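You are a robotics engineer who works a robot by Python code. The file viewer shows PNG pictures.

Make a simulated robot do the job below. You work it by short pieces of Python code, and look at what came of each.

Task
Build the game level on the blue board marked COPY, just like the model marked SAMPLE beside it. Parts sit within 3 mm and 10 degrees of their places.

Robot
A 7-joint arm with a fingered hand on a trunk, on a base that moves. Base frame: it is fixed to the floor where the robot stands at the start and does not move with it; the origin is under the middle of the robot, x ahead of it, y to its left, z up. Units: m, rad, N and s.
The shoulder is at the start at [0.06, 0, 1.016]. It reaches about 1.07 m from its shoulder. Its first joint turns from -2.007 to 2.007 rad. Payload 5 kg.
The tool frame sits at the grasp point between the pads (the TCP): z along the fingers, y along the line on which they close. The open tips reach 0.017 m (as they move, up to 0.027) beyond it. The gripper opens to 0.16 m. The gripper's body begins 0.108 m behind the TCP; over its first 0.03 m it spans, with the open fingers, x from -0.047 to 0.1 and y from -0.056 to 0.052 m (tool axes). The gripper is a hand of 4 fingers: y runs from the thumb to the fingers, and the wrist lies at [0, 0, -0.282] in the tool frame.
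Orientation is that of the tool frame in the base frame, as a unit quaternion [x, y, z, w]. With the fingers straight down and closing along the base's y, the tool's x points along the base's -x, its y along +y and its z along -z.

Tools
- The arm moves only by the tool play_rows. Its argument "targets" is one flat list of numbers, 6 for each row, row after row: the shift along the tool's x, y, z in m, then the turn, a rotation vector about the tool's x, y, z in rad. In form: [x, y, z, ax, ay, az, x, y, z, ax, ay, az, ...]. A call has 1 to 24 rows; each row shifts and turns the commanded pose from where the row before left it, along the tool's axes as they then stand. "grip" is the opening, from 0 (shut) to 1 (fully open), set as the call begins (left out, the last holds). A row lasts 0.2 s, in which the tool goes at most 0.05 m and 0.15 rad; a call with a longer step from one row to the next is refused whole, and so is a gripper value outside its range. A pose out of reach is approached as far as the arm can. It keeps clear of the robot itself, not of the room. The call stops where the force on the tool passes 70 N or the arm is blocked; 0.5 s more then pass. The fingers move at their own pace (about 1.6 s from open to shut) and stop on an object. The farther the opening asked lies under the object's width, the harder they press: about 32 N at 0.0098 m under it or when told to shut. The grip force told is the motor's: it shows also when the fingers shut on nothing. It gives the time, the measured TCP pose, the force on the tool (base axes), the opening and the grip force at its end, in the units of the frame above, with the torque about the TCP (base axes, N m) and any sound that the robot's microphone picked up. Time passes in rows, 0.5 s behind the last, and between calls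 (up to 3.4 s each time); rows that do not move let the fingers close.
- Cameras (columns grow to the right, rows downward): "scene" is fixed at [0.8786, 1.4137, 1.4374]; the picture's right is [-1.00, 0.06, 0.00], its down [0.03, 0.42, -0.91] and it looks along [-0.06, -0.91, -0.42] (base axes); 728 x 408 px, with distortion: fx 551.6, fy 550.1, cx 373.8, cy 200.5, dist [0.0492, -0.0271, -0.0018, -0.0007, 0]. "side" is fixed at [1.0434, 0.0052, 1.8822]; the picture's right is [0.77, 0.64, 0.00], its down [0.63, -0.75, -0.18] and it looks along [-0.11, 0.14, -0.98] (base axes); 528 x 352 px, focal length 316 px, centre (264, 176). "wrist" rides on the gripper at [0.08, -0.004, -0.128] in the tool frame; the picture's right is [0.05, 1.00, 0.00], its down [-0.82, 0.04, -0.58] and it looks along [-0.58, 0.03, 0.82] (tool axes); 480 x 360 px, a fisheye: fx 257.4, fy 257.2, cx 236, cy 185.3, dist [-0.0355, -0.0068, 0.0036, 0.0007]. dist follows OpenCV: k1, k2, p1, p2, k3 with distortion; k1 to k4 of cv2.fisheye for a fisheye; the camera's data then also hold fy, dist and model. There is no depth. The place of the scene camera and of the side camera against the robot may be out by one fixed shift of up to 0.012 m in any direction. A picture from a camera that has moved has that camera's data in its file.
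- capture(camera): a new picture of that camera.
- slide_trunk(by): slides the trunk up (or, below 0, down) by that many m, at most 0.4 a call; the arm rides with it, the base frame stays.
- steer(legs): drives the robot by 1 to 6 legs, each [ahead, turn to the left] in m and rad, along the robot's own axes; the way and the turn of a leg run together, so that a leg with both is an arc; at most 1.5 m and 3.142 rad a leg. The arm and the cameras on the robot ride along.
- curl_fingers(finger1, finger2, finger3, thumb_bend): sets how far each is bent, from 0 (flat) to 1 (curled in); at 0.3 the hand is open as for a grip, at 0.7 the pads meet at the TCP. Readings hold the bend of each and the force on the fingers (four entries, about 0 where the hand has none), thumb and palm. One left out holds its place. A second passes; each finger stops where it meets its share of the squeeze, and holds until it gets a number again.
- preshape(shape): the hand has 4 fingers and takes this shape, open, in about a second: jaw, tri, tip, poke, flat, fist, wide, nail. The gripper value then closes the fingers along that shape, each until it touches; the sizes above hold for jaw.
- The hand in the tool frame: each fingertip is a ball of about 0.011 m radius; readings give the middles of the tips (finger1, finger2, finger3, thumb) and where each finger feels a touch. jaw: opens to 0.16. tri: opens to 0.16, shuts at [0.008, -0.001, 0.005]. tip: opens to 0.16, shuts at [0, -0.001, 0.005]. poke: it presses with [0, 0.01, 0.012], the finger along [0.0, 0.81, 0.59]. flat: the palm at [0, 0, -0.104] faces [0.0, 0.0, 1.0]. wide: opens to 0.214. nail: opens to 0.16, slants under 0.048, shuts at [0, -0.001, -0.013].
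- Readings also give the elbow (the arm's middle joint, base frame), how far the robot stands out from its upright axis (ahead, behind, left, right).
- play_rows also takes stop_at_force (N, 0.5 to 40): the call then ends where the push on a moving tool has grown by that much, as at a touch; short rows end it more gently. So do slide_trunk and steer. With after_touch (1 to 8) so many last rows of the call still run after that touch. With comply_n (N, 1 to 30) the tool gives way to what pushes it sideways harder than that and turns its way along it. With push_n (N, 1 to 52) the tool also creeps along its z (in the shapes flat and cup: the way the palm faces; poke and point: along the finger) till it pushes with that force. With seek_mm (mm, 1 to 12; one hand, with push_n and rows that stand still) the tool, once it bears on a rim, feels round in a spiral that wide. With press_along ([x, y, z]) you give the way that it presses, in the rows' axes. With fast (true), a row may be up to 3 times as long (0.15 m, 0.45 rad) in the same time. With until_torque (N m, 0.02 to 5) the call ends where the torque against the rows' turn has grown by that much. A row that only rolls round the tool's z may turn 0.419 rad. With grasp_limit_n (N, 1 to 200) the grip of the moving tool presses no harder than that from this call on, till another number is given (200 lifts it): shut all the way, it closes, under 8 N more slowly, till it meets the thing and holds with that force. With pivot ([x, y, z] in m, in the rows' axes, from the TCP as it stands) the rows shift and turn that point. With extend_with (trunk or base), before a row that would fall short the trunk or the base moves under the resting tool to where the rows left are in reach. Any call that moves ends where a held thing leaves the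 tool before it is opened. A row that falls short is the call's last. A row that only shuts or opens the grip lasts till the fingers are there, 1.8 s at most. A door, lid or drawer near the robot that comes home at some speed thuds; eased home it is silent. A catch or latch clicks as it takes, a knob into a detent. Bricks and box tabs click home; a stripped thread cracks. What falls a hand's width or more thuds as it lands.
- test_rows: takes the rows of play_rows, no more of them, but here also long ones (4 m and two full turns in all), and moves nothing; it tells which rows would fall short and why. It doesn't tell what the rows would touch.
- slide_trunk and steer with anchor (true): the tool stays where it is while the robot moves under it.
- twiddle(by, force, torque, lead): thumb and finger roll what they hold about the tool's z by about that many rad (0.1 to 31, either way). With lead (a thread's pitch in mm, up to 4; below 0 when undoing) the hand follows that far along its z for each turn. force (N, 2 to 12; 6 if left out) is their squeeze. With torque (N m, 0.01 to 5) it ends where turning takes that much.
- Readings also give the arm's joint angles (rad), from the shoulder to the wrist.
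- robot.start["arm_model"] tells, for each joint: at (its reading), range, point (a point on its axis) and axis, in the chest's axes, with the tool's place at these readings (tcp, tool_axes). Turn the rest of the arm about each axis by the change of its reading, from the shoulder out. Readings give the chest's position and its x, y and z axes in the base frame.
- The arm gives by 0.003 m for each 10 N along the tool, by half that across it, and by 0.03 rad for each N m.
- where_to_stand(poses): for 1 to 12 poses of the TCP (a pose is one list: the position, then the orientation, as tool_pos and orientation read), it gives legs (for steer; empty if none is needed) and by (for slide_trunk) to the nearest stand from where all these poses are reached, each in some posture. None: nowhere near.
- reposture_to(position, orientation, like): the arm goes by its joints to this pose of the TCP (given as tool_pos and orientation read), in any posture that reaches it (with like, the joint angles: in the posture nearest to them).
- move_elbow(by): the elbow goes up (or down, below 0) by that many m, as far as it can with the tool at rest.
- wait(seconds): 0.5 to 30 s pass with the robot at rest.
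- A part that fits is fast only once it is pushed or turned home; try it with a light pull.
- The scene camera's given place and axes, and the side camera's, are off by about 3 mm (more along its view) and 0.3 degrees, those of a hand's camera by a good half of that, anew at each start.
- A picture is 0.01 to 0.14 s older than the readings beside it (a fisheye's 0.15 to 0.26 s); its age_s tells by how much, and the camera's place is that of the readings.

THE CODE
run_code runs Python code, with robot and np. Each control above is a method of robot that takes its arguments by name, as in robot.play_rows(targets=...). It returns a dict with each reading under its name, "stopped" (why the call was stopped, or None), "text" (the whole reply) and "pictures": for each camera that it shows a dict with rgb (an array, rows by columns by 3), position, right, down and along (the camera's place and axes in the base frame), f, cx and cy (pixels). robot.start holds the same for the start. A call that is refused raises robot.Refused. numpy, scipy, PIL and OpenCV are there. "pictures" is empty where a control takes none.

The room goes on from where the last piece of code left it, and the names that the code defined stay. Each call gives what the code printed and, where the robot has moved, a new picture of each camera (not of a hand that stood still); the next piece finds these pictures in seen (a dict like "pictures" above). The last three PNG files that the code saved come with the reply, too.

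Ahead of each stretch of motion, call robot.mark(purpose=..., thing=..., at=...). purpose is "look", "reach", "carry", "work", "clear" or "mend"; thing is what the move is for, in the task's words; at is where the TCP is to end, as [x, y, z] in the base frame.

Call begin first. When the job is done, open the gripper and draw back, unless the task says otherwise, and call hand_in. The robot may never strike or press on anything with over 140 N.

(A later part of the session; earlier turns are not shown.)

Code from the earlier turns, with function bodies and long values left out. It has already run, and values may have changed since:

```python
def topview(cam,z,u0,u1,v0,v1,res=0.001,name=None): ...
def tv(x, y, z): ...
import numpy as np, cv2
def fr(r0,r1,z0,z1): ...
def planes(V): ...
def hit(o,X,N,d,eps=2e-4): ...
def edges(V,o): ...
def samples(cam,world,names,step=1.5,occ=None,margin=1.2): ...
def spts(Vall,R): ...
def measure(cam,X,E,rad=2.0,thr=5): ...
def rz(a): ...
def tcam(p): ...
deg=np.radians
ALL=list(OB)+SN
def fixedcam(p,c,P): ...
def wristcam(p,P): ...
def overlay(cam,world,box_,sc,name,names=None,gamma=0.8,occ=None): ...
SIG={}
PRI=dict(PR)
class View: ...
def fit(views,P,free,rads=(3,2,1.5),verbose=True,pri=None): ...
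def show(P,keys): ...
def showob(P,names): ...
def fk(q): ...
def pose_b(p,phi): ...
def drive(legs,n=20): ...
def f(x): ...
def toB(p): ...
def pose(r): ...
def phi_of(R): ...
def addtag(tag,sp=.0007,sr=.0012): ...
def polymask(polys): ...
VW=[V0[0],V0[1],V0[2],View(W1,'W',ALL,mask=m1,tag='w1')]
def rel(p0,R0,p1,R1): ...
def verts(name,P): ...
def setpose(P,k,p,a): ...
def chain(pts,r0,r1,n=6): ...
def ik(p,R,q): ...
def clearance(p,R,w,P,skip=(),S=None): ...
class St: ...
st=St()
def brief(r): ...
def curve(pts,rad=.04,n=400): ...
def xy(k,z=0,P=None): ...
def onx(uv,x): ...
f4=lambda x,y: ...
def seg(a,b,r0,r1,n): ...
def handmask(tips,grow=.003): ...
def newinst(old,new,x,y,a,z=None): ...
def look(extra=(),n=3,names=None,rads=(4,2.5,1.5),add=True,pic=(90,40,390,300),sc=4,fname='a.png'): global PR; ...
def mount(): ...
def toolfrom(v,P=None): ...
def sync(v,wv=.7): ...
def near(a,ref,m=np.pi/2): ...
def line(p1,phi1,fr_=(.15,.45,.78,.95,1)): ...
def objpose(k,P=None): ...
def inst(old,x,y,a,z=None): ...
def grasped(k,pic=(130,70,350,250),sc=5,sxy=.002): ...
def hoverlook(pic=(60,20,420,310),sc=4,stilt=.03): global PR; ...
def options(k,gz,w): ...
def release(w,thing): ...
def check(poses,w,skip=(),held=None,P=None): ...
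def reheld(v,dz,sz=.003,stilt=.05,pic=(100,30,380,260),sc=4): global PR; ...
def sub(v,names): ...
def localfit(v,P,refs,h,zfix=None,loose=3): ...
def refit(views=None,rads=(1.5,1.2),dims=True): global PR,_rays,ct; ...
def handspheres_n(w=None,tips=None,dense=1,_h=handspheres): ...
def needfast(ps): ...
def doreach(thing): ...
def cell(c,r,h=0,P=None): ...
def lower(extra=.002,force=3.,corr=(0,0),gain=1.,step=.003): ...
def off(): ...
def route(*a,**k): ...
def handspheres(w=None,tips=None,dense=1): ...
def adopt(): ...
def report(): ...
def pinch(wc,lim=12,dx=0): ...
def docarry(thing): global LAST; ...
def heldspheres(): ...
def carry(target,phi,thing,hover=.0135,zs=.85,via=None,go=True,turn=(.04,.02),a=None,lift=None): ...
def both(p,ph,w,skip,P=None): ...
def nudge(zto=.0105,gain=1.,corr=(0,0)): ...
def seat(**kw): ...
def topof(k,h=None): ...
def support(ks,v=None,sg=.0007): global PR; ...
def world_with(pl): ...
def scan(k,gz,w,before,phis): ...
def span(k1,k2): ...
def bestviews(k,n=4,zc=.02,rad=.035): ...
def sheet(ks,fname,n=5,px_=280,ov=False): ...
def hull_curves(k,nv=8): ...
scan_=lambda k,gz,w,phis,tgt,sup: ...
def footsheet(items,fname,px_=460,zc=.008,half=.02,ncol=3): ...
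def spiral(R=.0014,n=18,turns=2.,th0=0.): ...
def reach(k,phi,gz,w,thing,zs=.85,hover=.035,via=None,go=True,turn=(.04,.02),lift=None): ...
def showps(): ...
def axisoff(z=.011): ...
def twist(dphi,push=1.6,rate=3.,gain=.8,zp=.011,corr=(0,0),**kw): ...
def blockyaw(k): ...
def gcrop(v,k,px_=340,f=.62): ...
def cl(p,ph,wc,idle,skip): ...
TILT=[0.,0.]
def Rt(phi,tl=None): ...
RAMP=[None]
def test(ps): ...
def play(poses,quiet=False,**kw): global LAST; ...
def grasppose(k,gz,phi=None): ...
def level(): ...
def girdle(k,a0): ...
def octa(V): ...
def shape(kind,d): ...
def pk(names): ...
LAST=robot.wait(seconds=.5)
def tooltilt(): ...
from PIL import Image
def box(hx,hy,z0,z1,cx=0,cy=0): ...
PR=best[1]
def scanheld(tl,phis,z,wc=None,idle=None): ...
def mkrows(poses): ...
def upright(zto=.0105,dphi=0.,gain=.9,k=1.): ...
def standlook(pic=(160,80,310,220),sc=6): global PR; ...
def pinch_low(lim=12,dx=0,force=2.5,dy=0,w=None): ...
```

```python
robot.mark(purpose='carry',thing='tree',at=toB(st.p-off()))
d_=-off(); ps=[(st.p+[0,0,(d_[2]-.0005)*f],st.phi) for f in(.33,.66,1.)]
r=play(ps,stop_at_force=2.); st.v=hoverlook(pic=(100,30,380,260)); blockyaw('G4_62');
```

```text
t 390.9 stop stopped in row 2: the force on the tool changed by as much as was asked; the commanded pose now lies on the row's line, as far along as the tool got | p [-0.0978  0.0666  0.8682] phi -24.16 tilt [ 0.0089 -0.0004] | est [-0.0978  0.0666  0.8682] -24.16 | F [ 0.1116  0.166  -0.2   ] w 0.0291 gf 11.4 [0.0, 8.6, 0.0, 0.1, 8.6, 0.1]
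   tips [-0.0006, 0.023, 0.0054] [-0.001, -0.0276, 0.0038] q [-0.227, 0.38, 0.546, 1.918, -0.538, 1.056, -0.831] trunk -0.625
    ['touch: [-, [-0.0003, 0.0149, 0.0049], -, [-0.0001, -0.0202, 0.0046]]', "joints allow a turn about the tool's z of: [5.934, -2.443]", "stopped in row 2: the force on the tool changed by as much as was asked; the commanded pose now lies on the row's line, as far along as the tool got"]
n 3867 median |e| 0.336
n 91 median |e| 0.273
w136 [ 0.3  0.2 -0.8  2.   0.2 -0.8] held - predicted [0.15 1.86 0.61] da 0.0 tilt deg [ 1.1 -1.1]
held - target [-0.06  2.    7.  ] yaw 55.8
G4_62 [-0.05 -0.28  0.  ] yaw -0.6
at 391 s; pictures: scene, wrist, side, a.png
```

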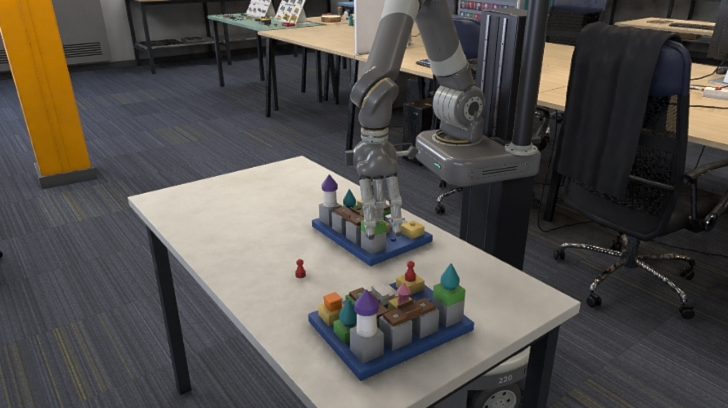

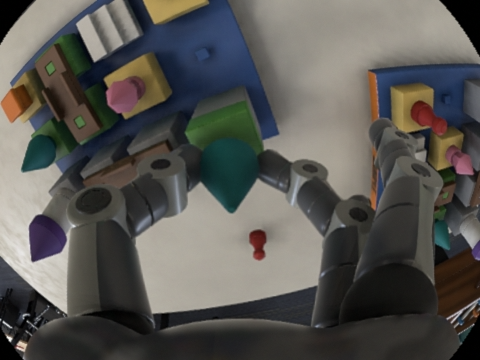

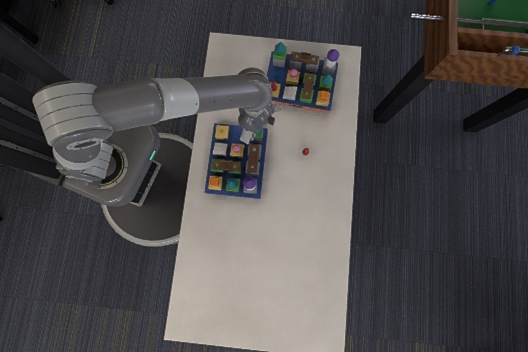

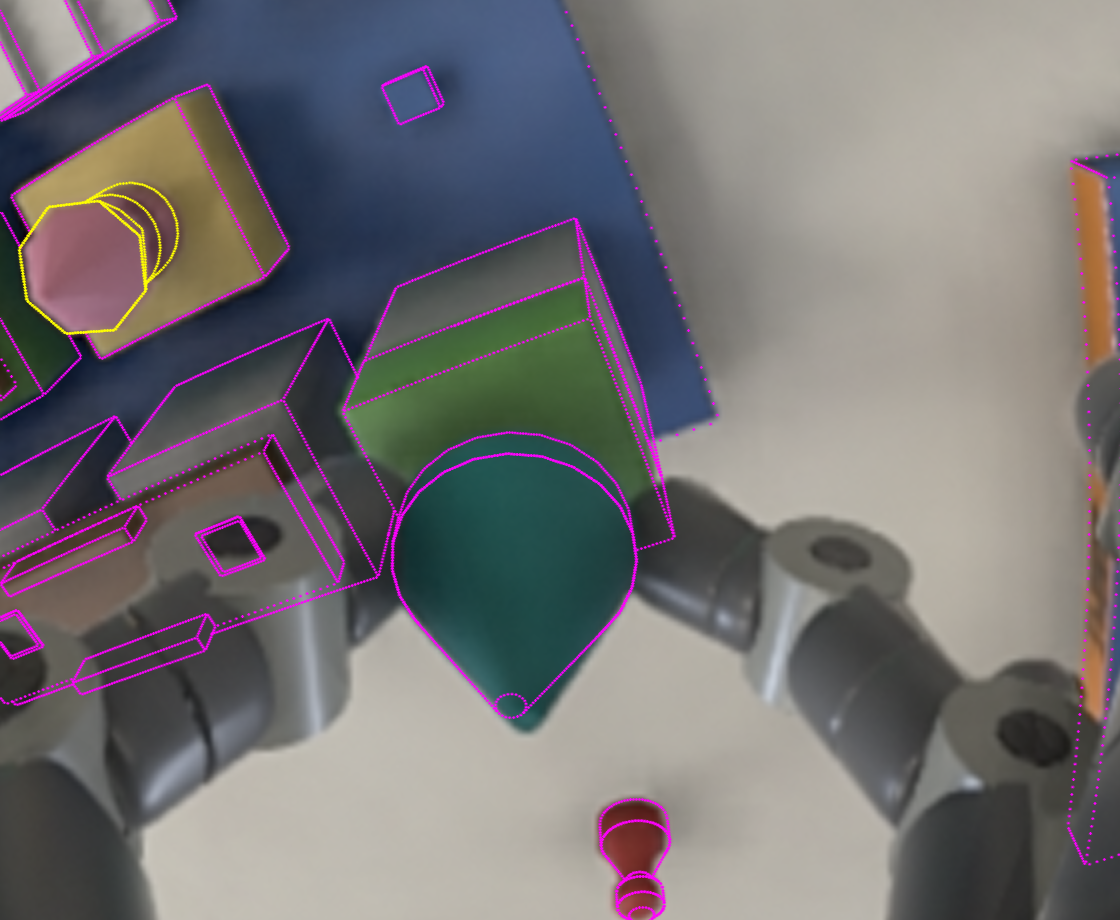

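```python
def widefit(pic=(160,90,310,230),sc=6,dzs=(0,.002,.004,.007)):
    global PR
    h=st.held; v=st.v; P0=dict(PR); t=st.target[0]; res=[]
    for dz in dzs:
        P=dict(P0)
        for e,x,sg in zip(('.x','.y','.z','.a','.rx','.ry'),[t[0],t[1],P0[h+'.z']+dz,P0[h+'.a'],0,0],(.003,.003,.004,.05,.1,.1)): P[h+e]=PRI[h+e]=float(x); SIG[h+e]=sg
        P=fit([View(v.p,'W',[h],ALL,mask=v.mask,tag=v.tag)],P,pk([h])+[h+e for e in('.z','.rx','.ry')],rads=(6,4,3,2,1.5))
        print(dz,((objpose(h,P)[0]-t)*1000).round(2),np.degrees([P[h+'.rx'],P[h+'.ry']]).round(1),[round(fit.sd[h+e]*1000,2) for e in('.x','.y','.z','.rx','.ry')]); res.append(P)
    return res
res=widefit()
overlay(st.v.cam(res[2]),{k:verts(k,res[2]) for k in ALL},(160,90,310,230),6,'a.png')
ims=[Image.fromarray(np.clip(x.p['rgb'],0,255).astype('uint8')).crop((160,90,310,230)).resize((750,700),Image.BICUBIC) for x in VW[-2:]]
im=Image.new('RGB',(1500,700)); im.paste(ims[0],(0,0)); im.paste(ims[1],(750,0)); im.save('b.png')
```

```text
n 148 median |e| 0.201
0 [-3.07 -7.09 16.44] [-3.8 -2.3] [np.float64(0.17), np.float64(0.23), np.float64(0.31), np.float64(6.82), np.float64(4.16)]
n 148 median |e| 0.201
0.002 [-3.08 -7.1  16.46] [-3.7 -2.3] [np.float64(0.17), np.float64(0.23), np.float64(0.31), np.float64(6.82), np.float64(4.16)]
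n 112 median |e| 0.085
0.004 [-0.28 -0.34  8.67] [-3.5 -2.3] [np.float64(0.18), np.float64(0.29), np.float64(0.42), np.float64(6.14), np.float64(3.92)]
n 111 median |e| 0.087
0.007 [-0.29 -0.36  8.72] [-3.5 -2.3] [np.float64(0.19), np.float64(0.29), np.float64(0.42), np.float64(6.14), np.float64(3.93)]
at 391 s; pictures: a.png, b.png
```

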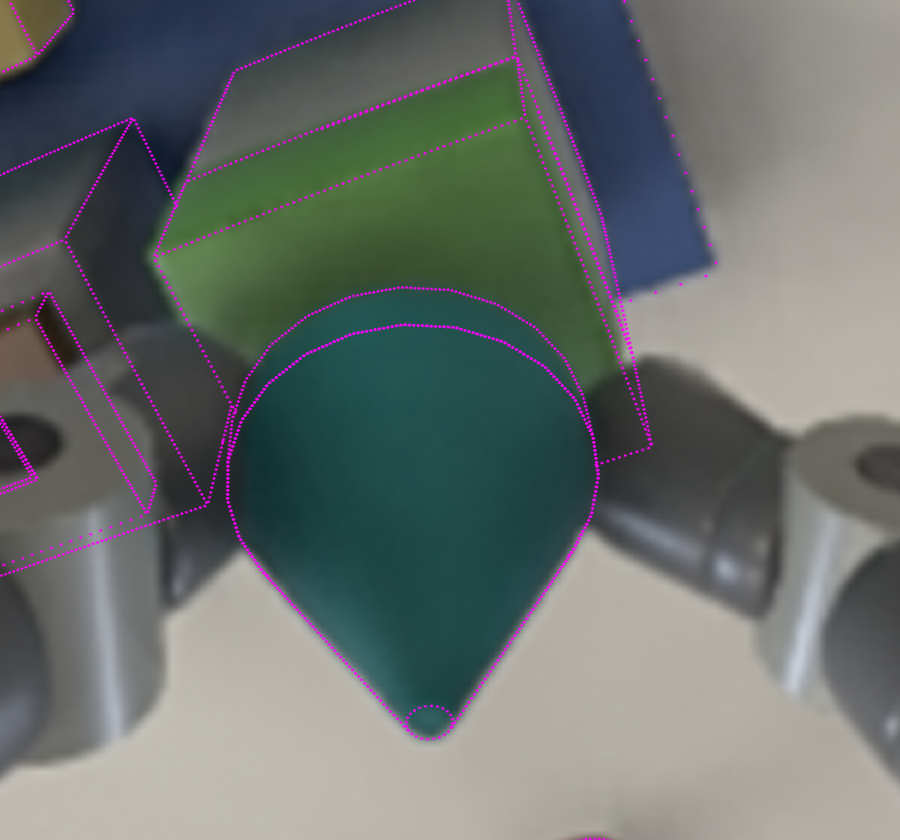

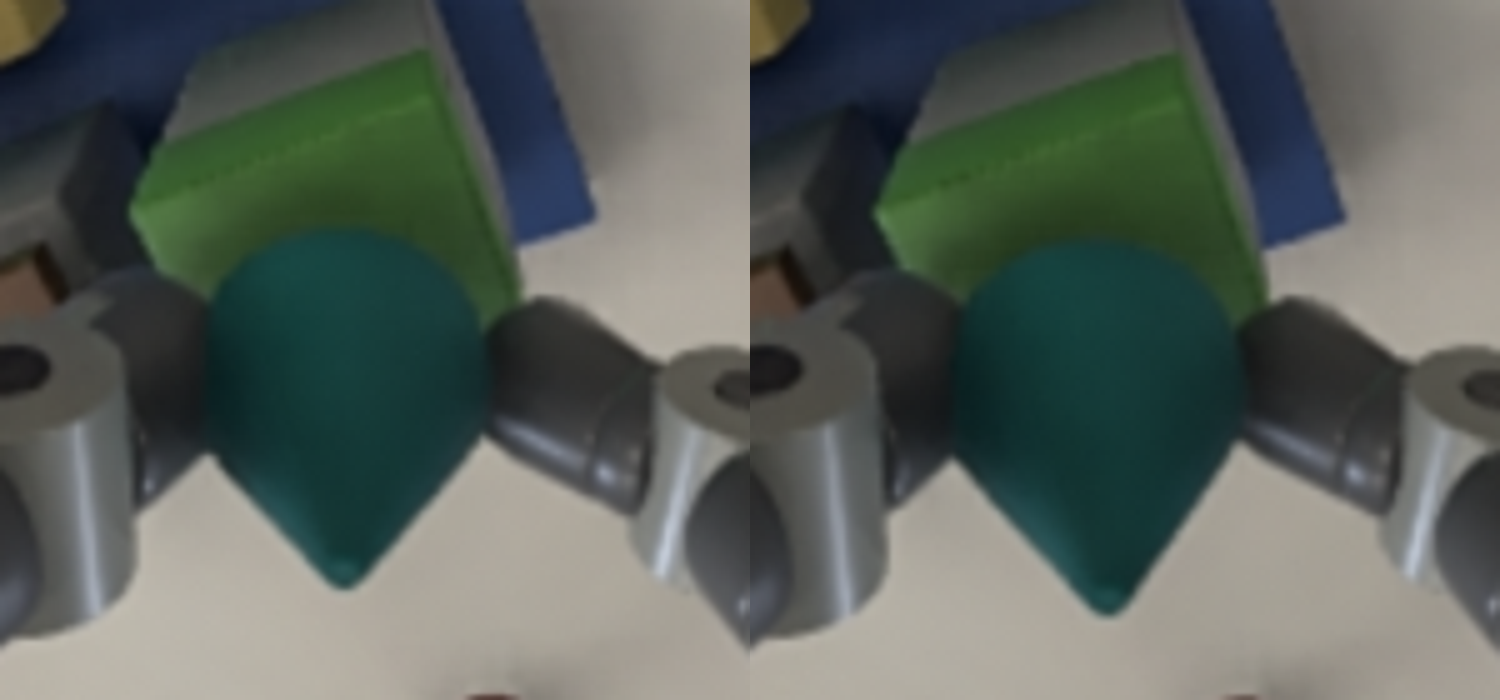

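```python
PR=res[2]; adopt(); print(st.int*1000,tooltilt())
def twist2(dphi,push=1.,rate=3.,gain=.7,k=0.,hold=3):
    p,R=objpose(st.held); d=(st.target[0]-p)*gain; d[2]=0; n=max(3,int(np.ceil(abs(dphi)/rate)))
    old=list(TILT); tt=tooltilt(); new=[old[0]-k*deg(tt[0]),old[1]-k*deg(tt[1])]
    rows=[]; pp,RR=st.p,st.R
    for i in list(range(1,n+1))+[n]*hold:
        f=min(1,i/2); ph=st.phi+deg(dphi)*i/n; tl=np.array(old)*(1-f)+np.array(new)*f; R1=Rt(ph,tl)
        q=st.p+d-(R1@st.int-Rt(st.phi,old)@st.int); rows+=rel(pp,RR,q,R1); pp,RR=q,R1
    global LAST
    z0=pose(LAST)[0][2]; TILT[:]=new; r=robot.play_rows(targets=rows,push_n=push); LAST=r; pm,Rm=pose(r)
    st.p=pm; st.phi=ph+(phi_of(Rm)-ph+np.pi)%(2*np.pi)-np.pi; st.R=Rt(st.phi)
    print('t',r['t'],'phi %.1f'%np.degrees(st.phi),'sank %.1f mm'%((z0-pm[2])*1000),'F',r['mean force'],r['wrist_torque'],r['stopped'],r.get('touch'),r['finger forces'],r['grip_width'],'TILT',np.degrees(TILT))
    st.v=hoverlook(pic=(130,60,340,250),sc=5,stilt=.04); adopt(); return off()[2]
robot.mark(purpose='work',thing='tree',at=toB(st.p-off()))
z_=twist2(18,push=1.,k=.8); blockyaw('G4_62');
```

```text
[ 0.3058 -3.0682 17.4033] [3.5725 2.2382]
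t 393.0 phi -6.3 sank 0.5 mm F [0.02, 0.47, -0.34] [0.02, 0.0, 0.01] None [None, [0.0002, 0.0149, 0.0052], None, [-0.0008, -0.0204, 0.0038]] [0.0, 9.1, 0.1, 0.1, 8.8, 0.0] 0.0291 TILT [-2.858  -1.7906]
n 3443 median |e| 0.346
n 113 median |e| 0.089
w137 [ 0.2 -0.6 -0.1  1.4 -0.2 -1.7] held - predicted [ 0.02  0.06 -0.08] da 0.0 tilt deg [-0.6 -0.9]
held - target [-0.43 -0.26  6.09] yaw 73.9
G4_62 [-0.14 -0.2   0.  ] yaw 0.6
at 393 s; pictures: scene, wrist, side, a.png
```

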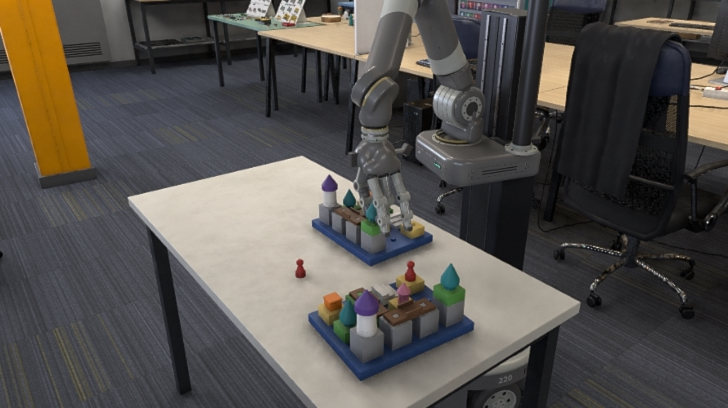

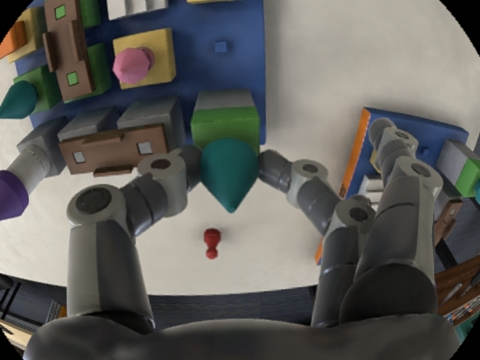

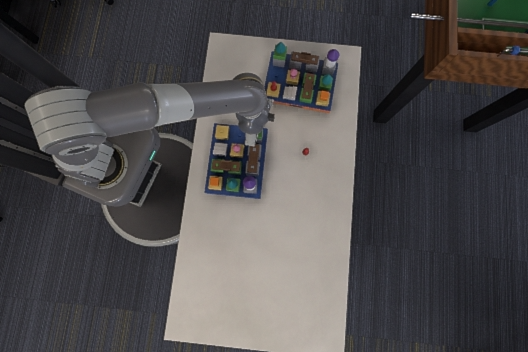

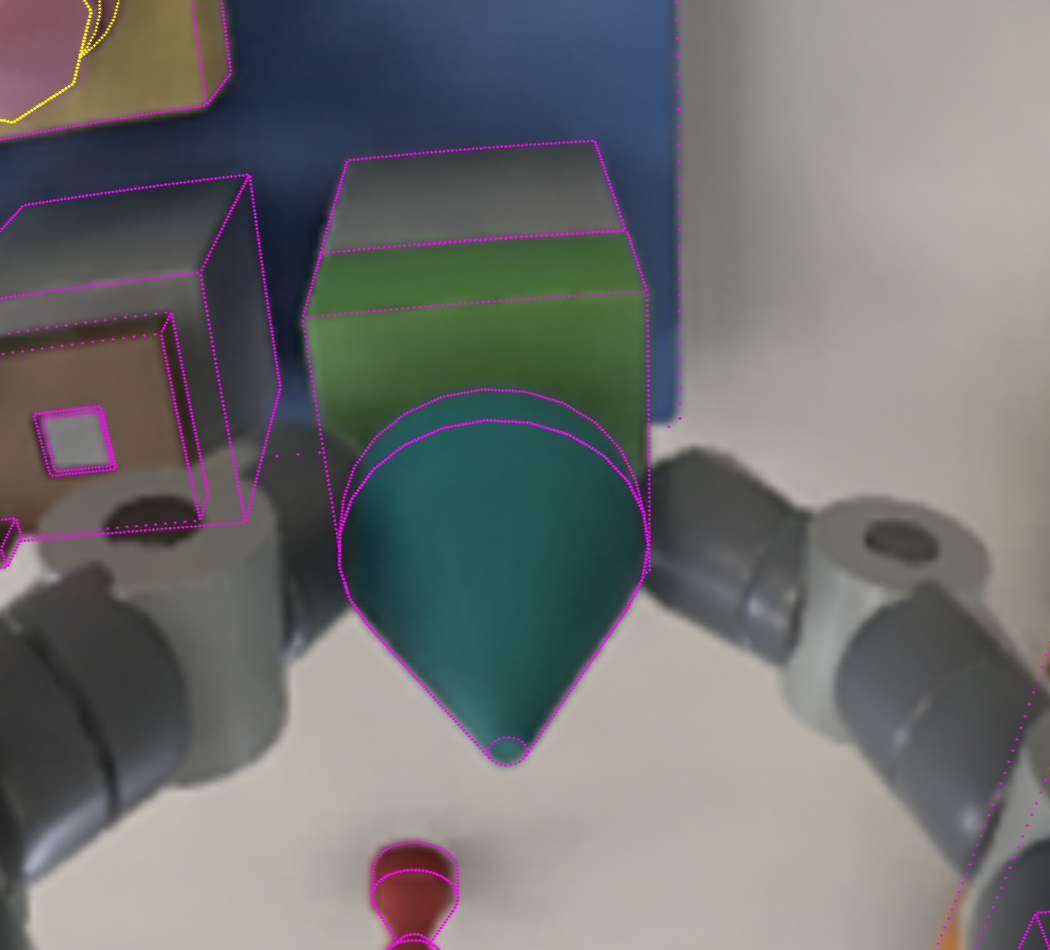

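```python
robot.mark(purpose='carry',thing='tree',at=toB(st.p-off()))
d_=-off(); d_[:2]*=.5; p_,R_=objpose(st.held); e_=p_-toolfrom(st.v)[0]; e_[2]=0
ps=[(st.p+d_*[1,1,f]+e_-rz(deg(-2.5)*min(1,2*f))@e_,st.phi+deg(-2.5)*min(1,2*f)) for f in(.3,.65,1.)]
r=play(ps,stop_at_force=2.); st.v=hoverlook(pic=(130,60,340,250),sc=5); blockyaw('G4_62');
```

```text
t 394.4 stop stopped in row 3: the force on the tool changed by as much as was asked; the commanded pose now lies on the row's line, as far along as the tool got | p [-0.097   0.0658  0.861 ] phi -8.38 tilt [ 0.0044 -0.0012] | est [-0.097   0.0658  0.861 ] -8.38 | F [ 0.1917 -0.6109  0.6   ] w 0.0291 gf 10.9 [0.0, 8.9, 0.0, 0.0, 9.1, 0.0]
   tips [-0.0006, 0.023, 0.0054] [-0.001, -0.0276, 0.0038] q [-0.15, 0.37, 0.609, 1.976, -0.51, 0.955, -1.082] trunk -0.625
    ['touch: [-, [-0.0001, 0.0147, 0.0053], -, [-0.0004, -0.0198, 0.0032]]', "joints allow a turn about the tool's z of: [6.283, -2.269]", "stopped in row 3: the force on the tool changed by as much as was asked; the commanded pose now lies on the row's line, as far along as the tool got"]
n 3421 median |e| 0.351
n 113 median |e| 0.079
w138 [-0.5 -0.3 -1.2  3.   0.7 -1.3] held - predicted [0.01 0.09 0.01] da 0.0 tilt deg [-0.3 -0.7]
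held - target [ 0.2  -0.23  0.96] yaw 71.6
G4_62 [ 0.26 -0.09  0.  ] yaw 0.2
at 394 s; pictures: scene, wrist, side, a.png
```

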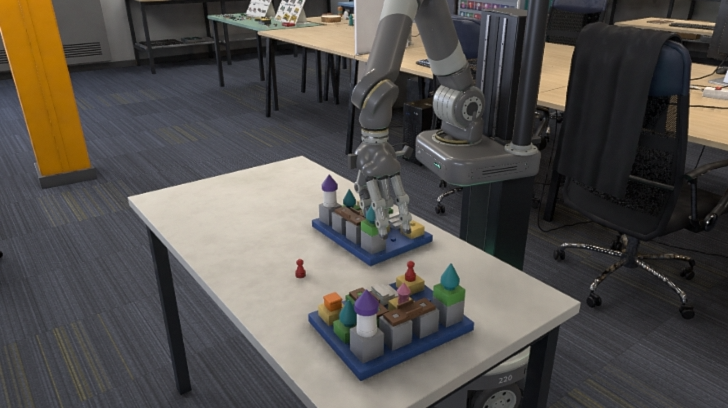

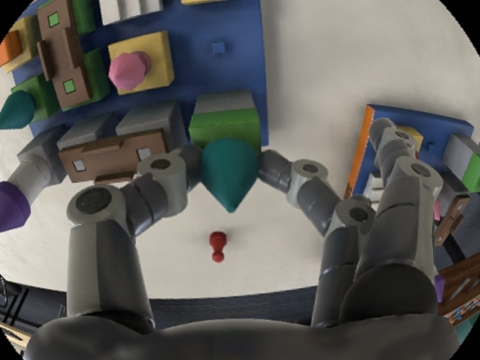

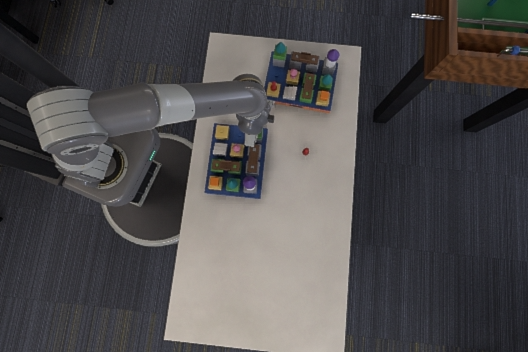

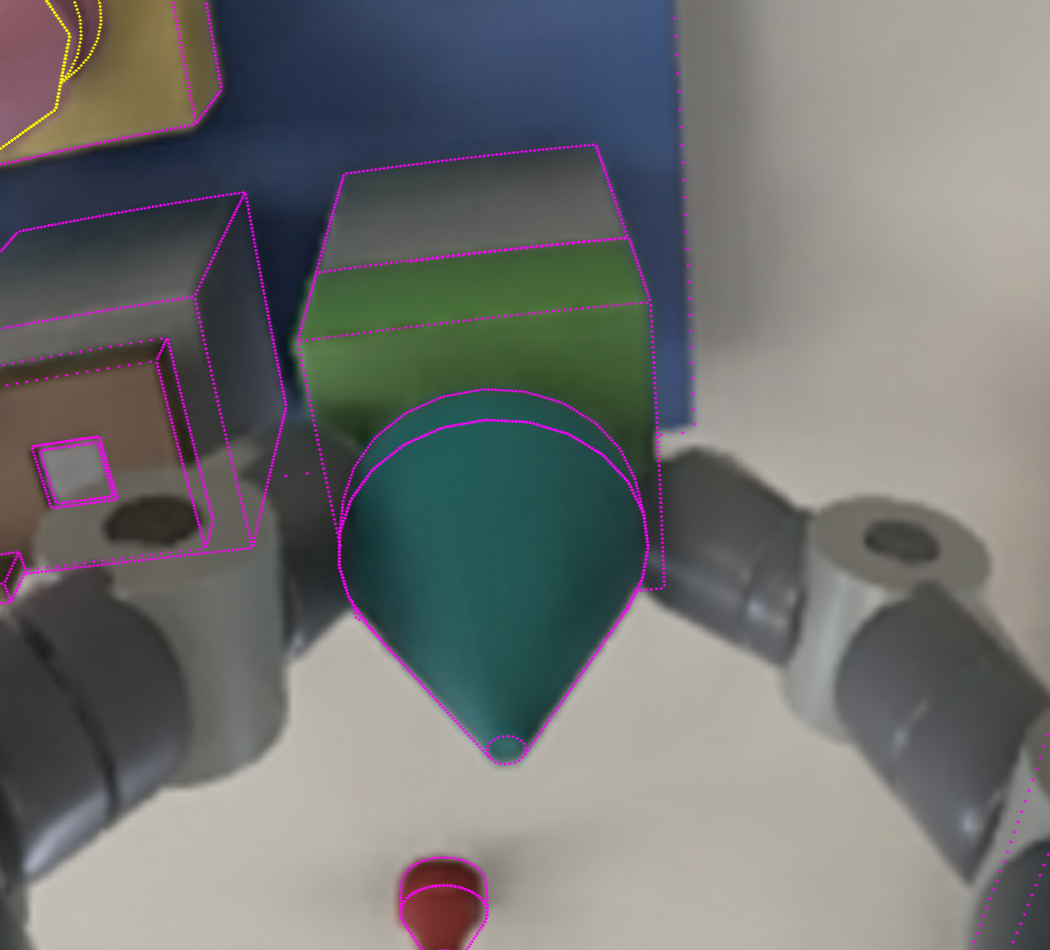

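```python
release(.047,'tree'); kt=st.last; st.held=kt; PR[kt+'.rx']=PR[kt+'.ry']=0.; standlook(pic=(130,60,340,250),sc=5); st.held=None
print({k:round(PR[k]*1000,1) for k in ('rr0','rz0','rrb','rr1','rz1','rh1','rzh0','rzh1','rh2','rzh2')})
T_old=list(TILT); TILT[:]=[0.,0.]
print('pick')
for ph in range(-100,61,10): print(both(grasppose('red',.024,deg(ph))[0],deg(ph),.036,('red','table')))
tg_=topof('Y3_28'); print('place',tg_)
for ph in range(-100,81,10): print(both(tg_+[0,0,.024+.005],deg(ph),.030,('red','Y3_28')))
TILT[:]=T_old
```

```text
t 395.9 stop None | p [-0.0971  0.0658  0.8608] phi -8.38 tilt [ 0.0044 -0.0012] | est [-0.0967  0.0648  0.8612] -8.37 | F [ 0.2232  0.3319 -0.2   ] w 0.0471 gf 0.1 [0.0, 0.0, 0.0, 0.0, 0.0, 0.1]
   tips [0.0003, 0.0337, 0.0062] [0.0003, -0.0363, 0.0039] q [-0.15, 0.37, 0.609, 1.976, -0.51, 0.955, -1.082] trunk -0.625
    ['mean force: [0.06, 0.04, 0.22]', "joints allow a turn about the tool's z of: [6.283, -2.269]"]
idle [0.03, 0.123, -0.0137]
n 3426 median |e| 0.358
n 203 median |e| 0.169
held - target [-0.19 -0.06  1.1 ] a -0.0 tilt [ 0.5 -0.4] int [ 0.0837 -2.8715 17.1115]
{'rr0': np.float64(11.9), 'rz0': np.float64(10.2), 'rrb': np.float64(11.9), 'rr1': np.float64(4.0), 'rz1': np.float64(26.2), 'rh1': np.float64(7.7), 'rzh0': np.float64(31.3), 'rzh1': np.float64(37.8), 'rh2': np.float64(4.1), 'rzh2': np.float64(41.5)}
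pick
 -100: 82 G4_62 / 86 G4_62
  -90: 82 G4_62 / 85 G4_62
  -80: 83 S3_52 / 86 S3_52
  -70: 86 S3_52 / 89 sample
  -60: 66 sample / 76 sample
  -50: 50 sample / 67 sample
  -40: 41 sample / 60 sample
  -30: 35 sample / 56 sample
  -20: 33 sample / 55 sample
  -10: 34 sample / 57 sample
    0: 34 sample / 57 sample
   10: 33 sample / 55 sample
   20: 35 sample / 56 sample
   30: 41 sample / 59 sample
   40: 39 copy / 52 copy
   50: 28 copy / 44 copy
   60: 22 copy / 38 copy
place [-0.0949 -0.0598  0.7957]
 -100: -14 G4_62 / -7 G4_62
  -90: -3 G4_62 / -0 G4_62
  -80: -14 G4_62 / -7 G4_62
  -70: -14 tree1_127 / -8 G4_62
  -60: -0 tree1_127 / -6 G4_62
  -50: 14 G4_62 / 6 G4_62
  -40: 25 stairs_19 / 20 G4_62
  -30: 24 stairs_19 / 28 stairs_19
  -20: 23 stairs_19 / 28 stairs_19
  -10: 23 stairs_19 / 28 stairs_19
    0: 24 stairs_19 / 28 stairs_19
   10: 23 stairs_19 / 28 stairs_19
   20: 23 stairs_19 / 28 stairs_19
   30: 23 pink_117 / 28 pink_117
   40: 21 pink_117 / 26 pink_117
   50: 21 pink_117 / 26 pink_117
   60: 24 pink_117 / 28 pink_117
   70: 27 pink_117 / 31 pink_117
   80: 30 tree1_127 / 33 tree1_127
at 396 s; pictures: scene, wrist, side, a.png
```

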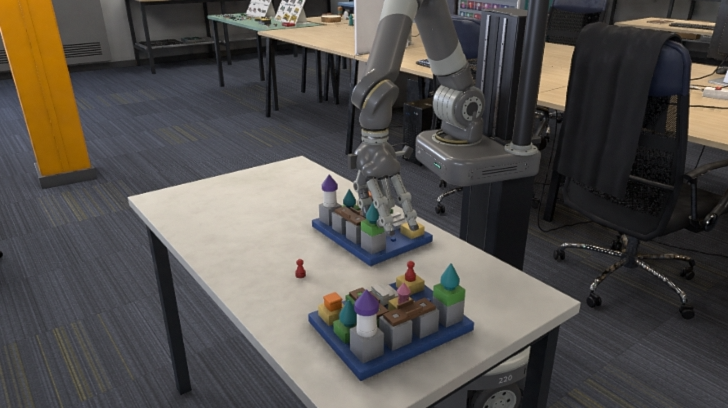

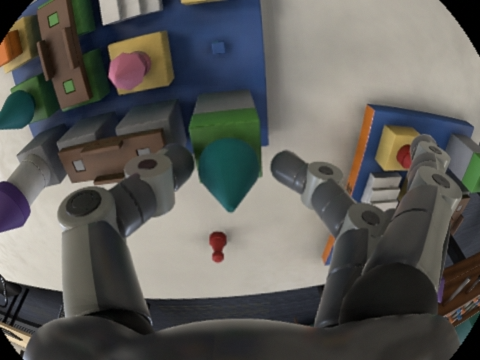

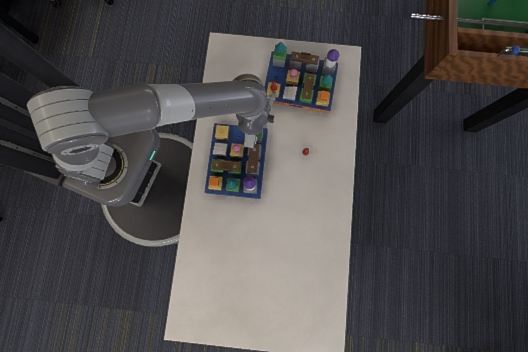

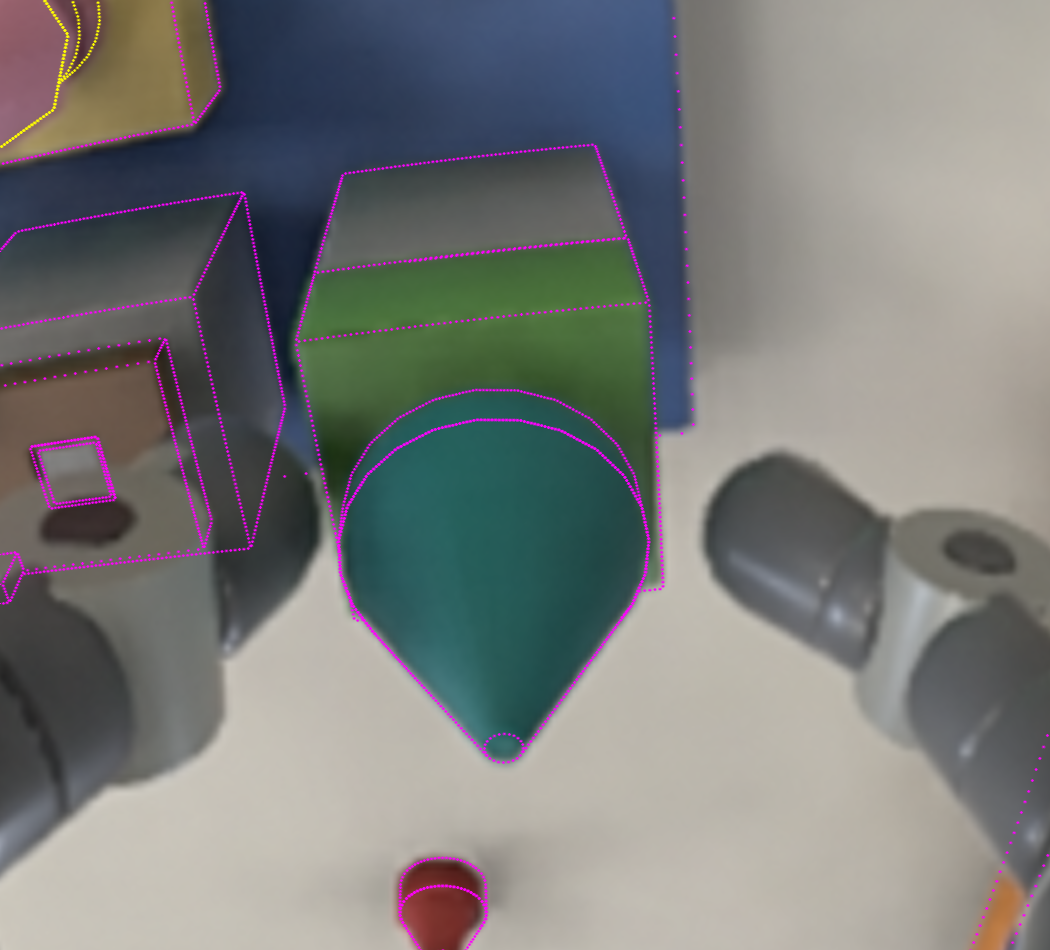

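```python
T_old=list(TILT); TILT[:]=[0.,0.]
reach('red',-35,.025,.047,'red pawn',zs=.86,hover=.03,lift=.905,turn=(.05,.02),go=False); showps()
TILT[:]=T_old; check(st.ps[:6],.047)
```

```text
12 rows; clear mm: 4:tree1_127 8:tree1_127 17 33 51 72 55 38 26 20 20 20
phi -35.0
[[ -0.097   0.065   0.872  -8.353]
 [ -0.096   0.07    0.889  -8.353]
 [ -0.091   0.093   0.897  -8.442]
 [ -0.085   0.126   0.89  -12.662]
 [ -0.078   0.166   0.88  -19.544]
 [ -0.071   0.205   0.871 -26.353]
 [ -0.065   0.235   0.858 -31.956]
 [ -0.063   0.248   0.837 -34.865]
 [ -0.062   0.25    0.82  -35.   ]
 [ -0.062   0.25    0.81  -35.   ]
 [ -0.062   0.25    0.81  -35.   ]
 [ -0.062   0.25    0.81  -35.   ]]
6 rows; clear mm: 4:tree1_127 7:tree1_127 16 32 51 74
at 396 s; pictures: none, as the robot has not moved
```

```python
RAMP[0]=list(TILT); TILT[:]=[0.,0.]; st.w=LAST['grip_width']
doreach('red pawn')
```

```text
t 398.5 stop None | p [-0.063   0.2513  0.8119] phi -35.29 tilt [ 0.0038 -0.0051] | est [-0.0626  0.2503  0.8106] -35.00 | F [0.9729 0.5509 0.2   ] w 0.0472 gf 0.0 [0.0, 0.0, 0.0, 0.1, 0.0, 0.0]
   tips [0.0003, 0.0337, 0.0062] [0.0003, -0.0363, 0.0039] q [-0.297, 0.824, 0.384, 1.314, -0.668, 1.248, -0.871] trunk -0.625
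    ['mean force: [0.41, 0.21, -0.26]', "joints allow a turn about the tool's z of: [5.411, -2.269]"]
n 863 median |e| 0.305
w140 [ 1.1 -0.8 -0.9  1.  -1.  -0.7]
shift [ 0.1279 -0.0598] 0.0
at 398 s; pictures: scene, wrist, side, a.png
```

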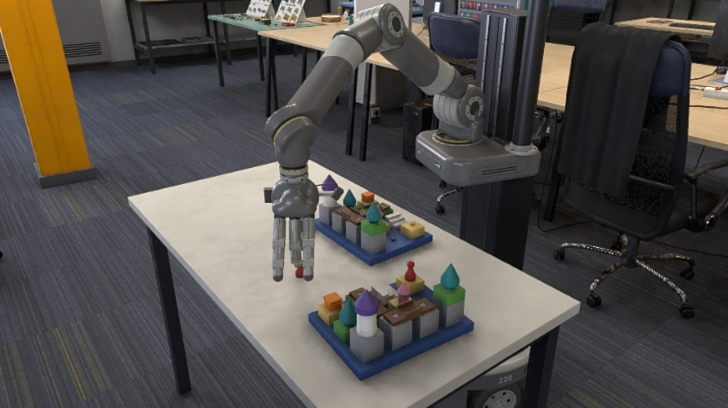

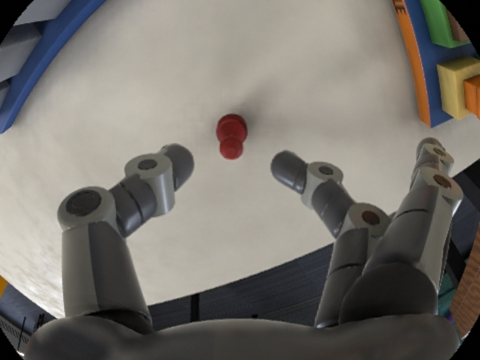

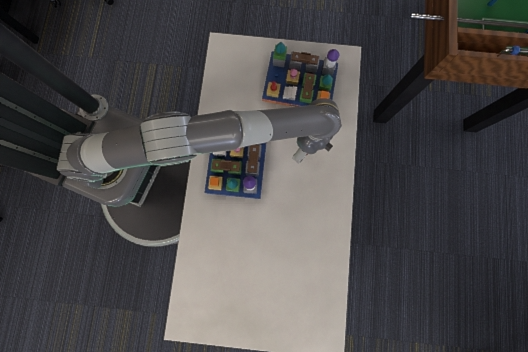

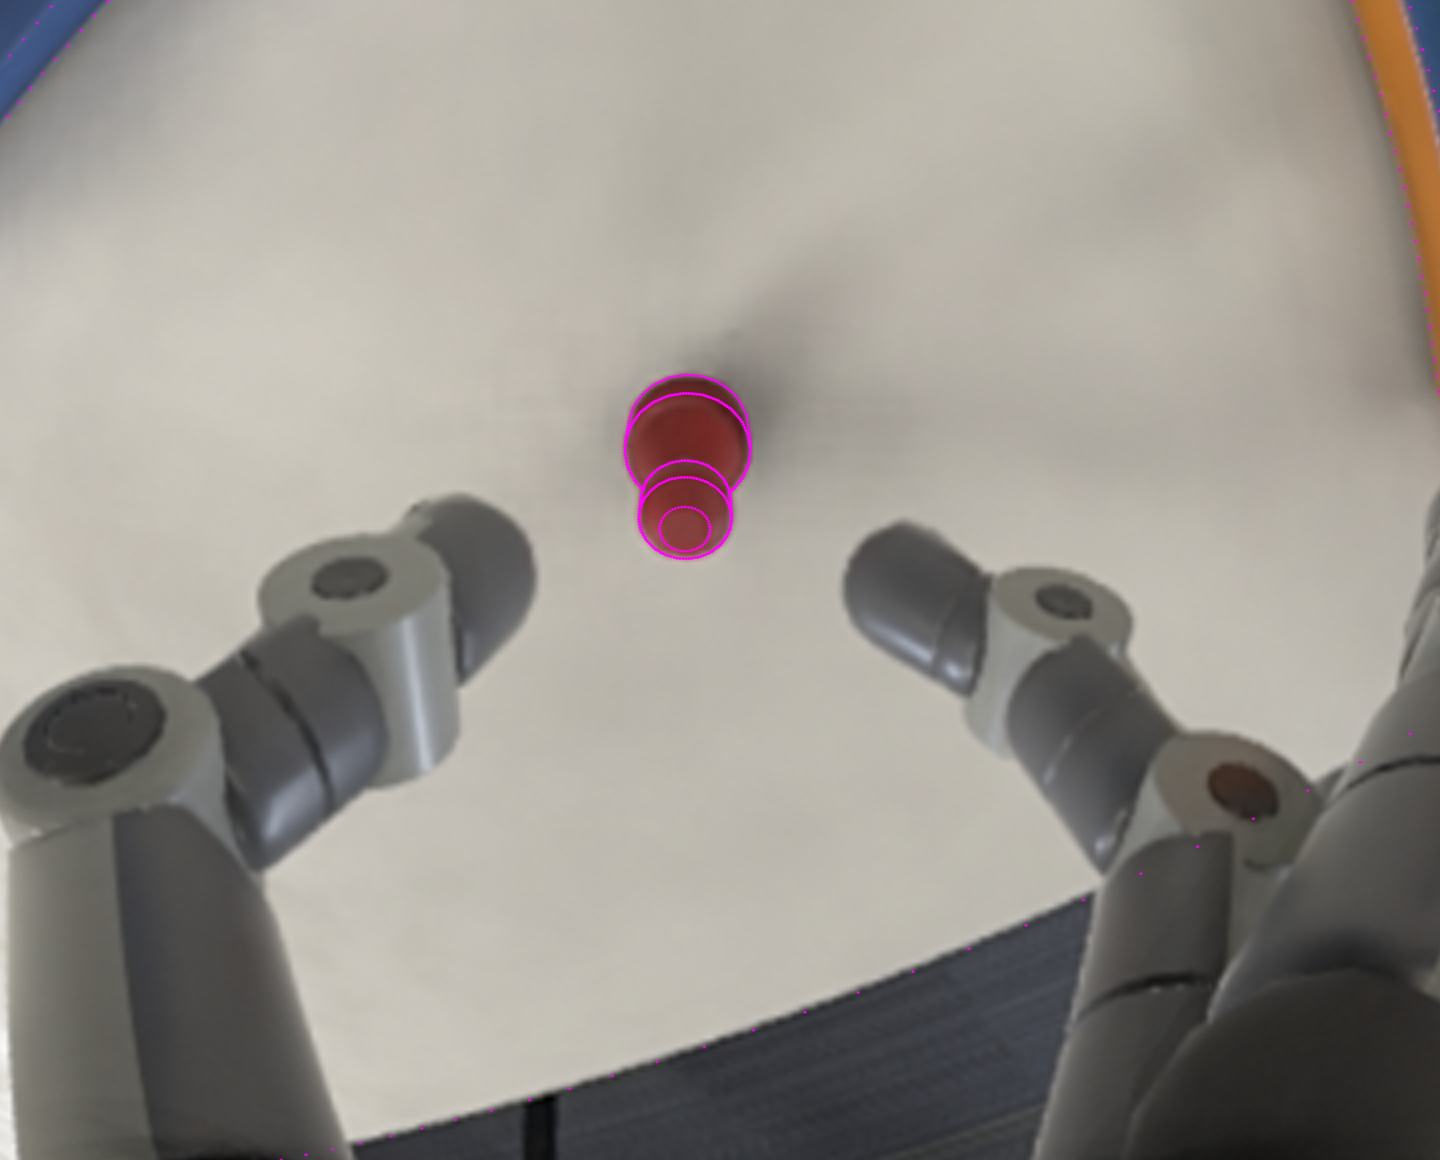

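```python
RAMP[0]=list(TILT); TILT[:]=[deg(-3.3),0.]
g,ph=grasppose('red',.0252,st.gphi); ps=line(g,ph); check(ps,.028,skip=('red',))
r=play(ps,w=.028,stop_at_force=2.5)
v=look(pk(['red']),pic=(170,100,300,230),sc=7); sync(v,.5); st.v=v
pt,Rv=toolfrom(v); print('neck in tool',Rv.T@(xy('red',PR['zt']+.0254)-pt)*1000, LAST['fingertips'])
```

```text
5 rows; clear mm: 58 54 47 44 43
t 400.3 stop None | p [-0.0624  0.2513  0.7809] phi -35.42 tilt [ 0.005  -0.0054] | est [-0.0621  0.2496  0.7802] -35.00 | F [-0.362  -0.3591  0.5   ] w 0.0269 gf 0.0 [0.1, 0.1, 0.1, 0.0, 0.0, 0.0]
   tips [-0.0002, 0.0242, 0.0056] [0.0002, -0.0271, 0.0044] q [-0.258, 0.836, 0.401, 1.391, -0.623, 1.093, -0.826] trunk -0.625
    ["joints allow a turn about the tool's z of: [5.236, -2.269]"]
n 569 median |e| 0.235
w141 [ 0.5 -0.6 -0.8  0.9  0.1  0.9]
neck in tool [ 0.3075 -0.1236  5.407 ] [[0.0301, 0.1214, -0.0114], [-0.0002, 0.0242, 0.0056], [-0.0301, 0.124, -0.0141], [0.0002, -0.0271, 0.0044]]
at 400 s; pictures: scene, wrist, side, a.png
```

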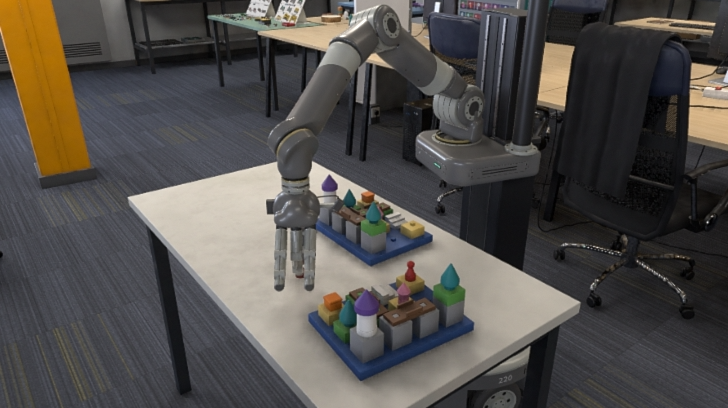

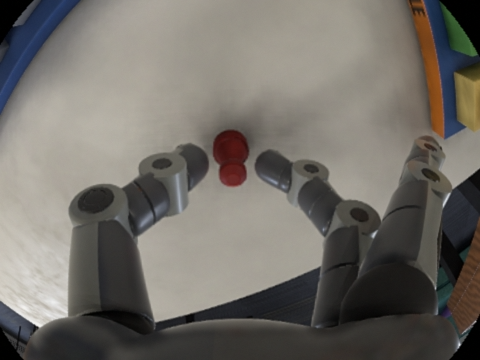

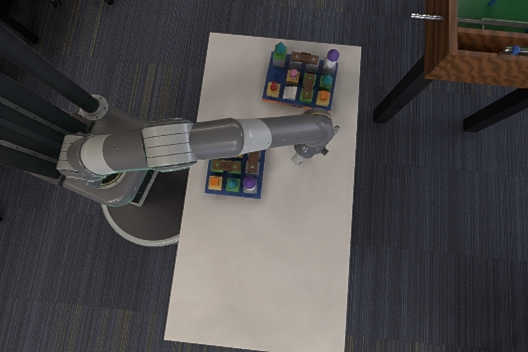

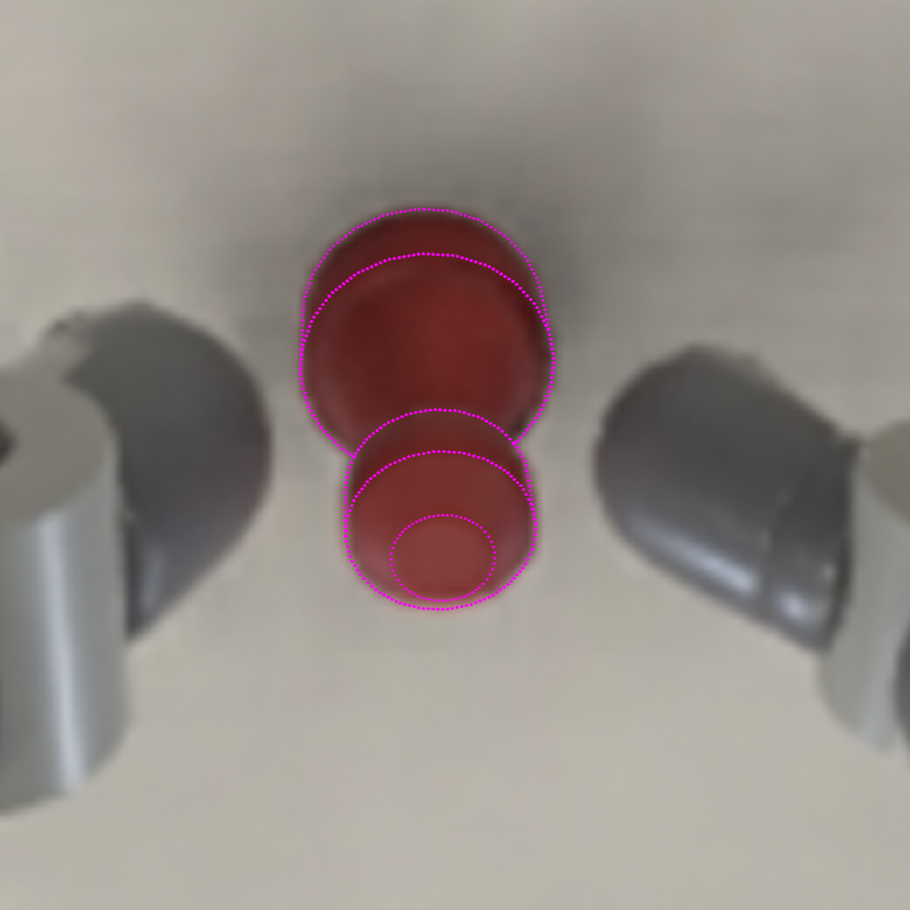

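```python
r=play([(st.p,st.phi)],w=0,grasp_limit_n=7.5); print(r['fingertips'])
grasped('red',pic=(170,100,300,230),sc=7)
st.v=VW[-1]; st.target=(xy('red',PR['zt']),0.); PR[st.held+'.z']=PR.get(st.held+'.z',PR['zt']); print(st.held,{k:PR[k] for k in PR if k.startswith(st.held)})
```

```text
t 401.8 stop None | p [-0.0624  0.2513  0.7809] phi -35.30 tilt [ 0.0035 -0.0043] | est [-0.0617  0.2497  0.7805] -35.07 | F [ 0.0801 -0.7769  0.9   ] w 0.0089 gf 7.6 [0.0, 6.5, 0.0, 0.0, 6.3, 0.0]
   tips [-0.0006, 0.0149, 0.0057] [0.0004, -0.0157, 0.0039] q [-0.258, 0.834, 0.401, 1.393, -0.623, 1.093, -0.826] trunk -0.625
    ['mean force: [0.1, 0.07, 0.11]', 'touch: [-, [0.0019, 0.0063, 0.0061], -, [-0.0002, -0.0063, 0.0057]]', "joints allow a turn about the tool's z of: [5.236, -2.269]"]
[[0.03, 0.1091, -0.0013], [-0.0006, 0.0149, 0.0057], [-0.0293, 0.1094, -0.0035], [0.0004, -0.0157, 0.0039]]
n 404 median |e| 0.339
w142 [ 0.8 -0.3 -0.8  1.2  0.   0.7]
moved by pinch [-0.1712  0.7339] 0.0 deg in tool [ 0.2988 -0.8751 30.8173] da 35.1
red_128 {'red_128.x': np.float64(-0.06173462653816911), 'red_128.y': np.float64(0.2503203019673189), 'red_128.a': 0.0, 'red_128.z': np.float64(0.75)}
at 402 s; pictures: scene, wrist, side, a.png
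```

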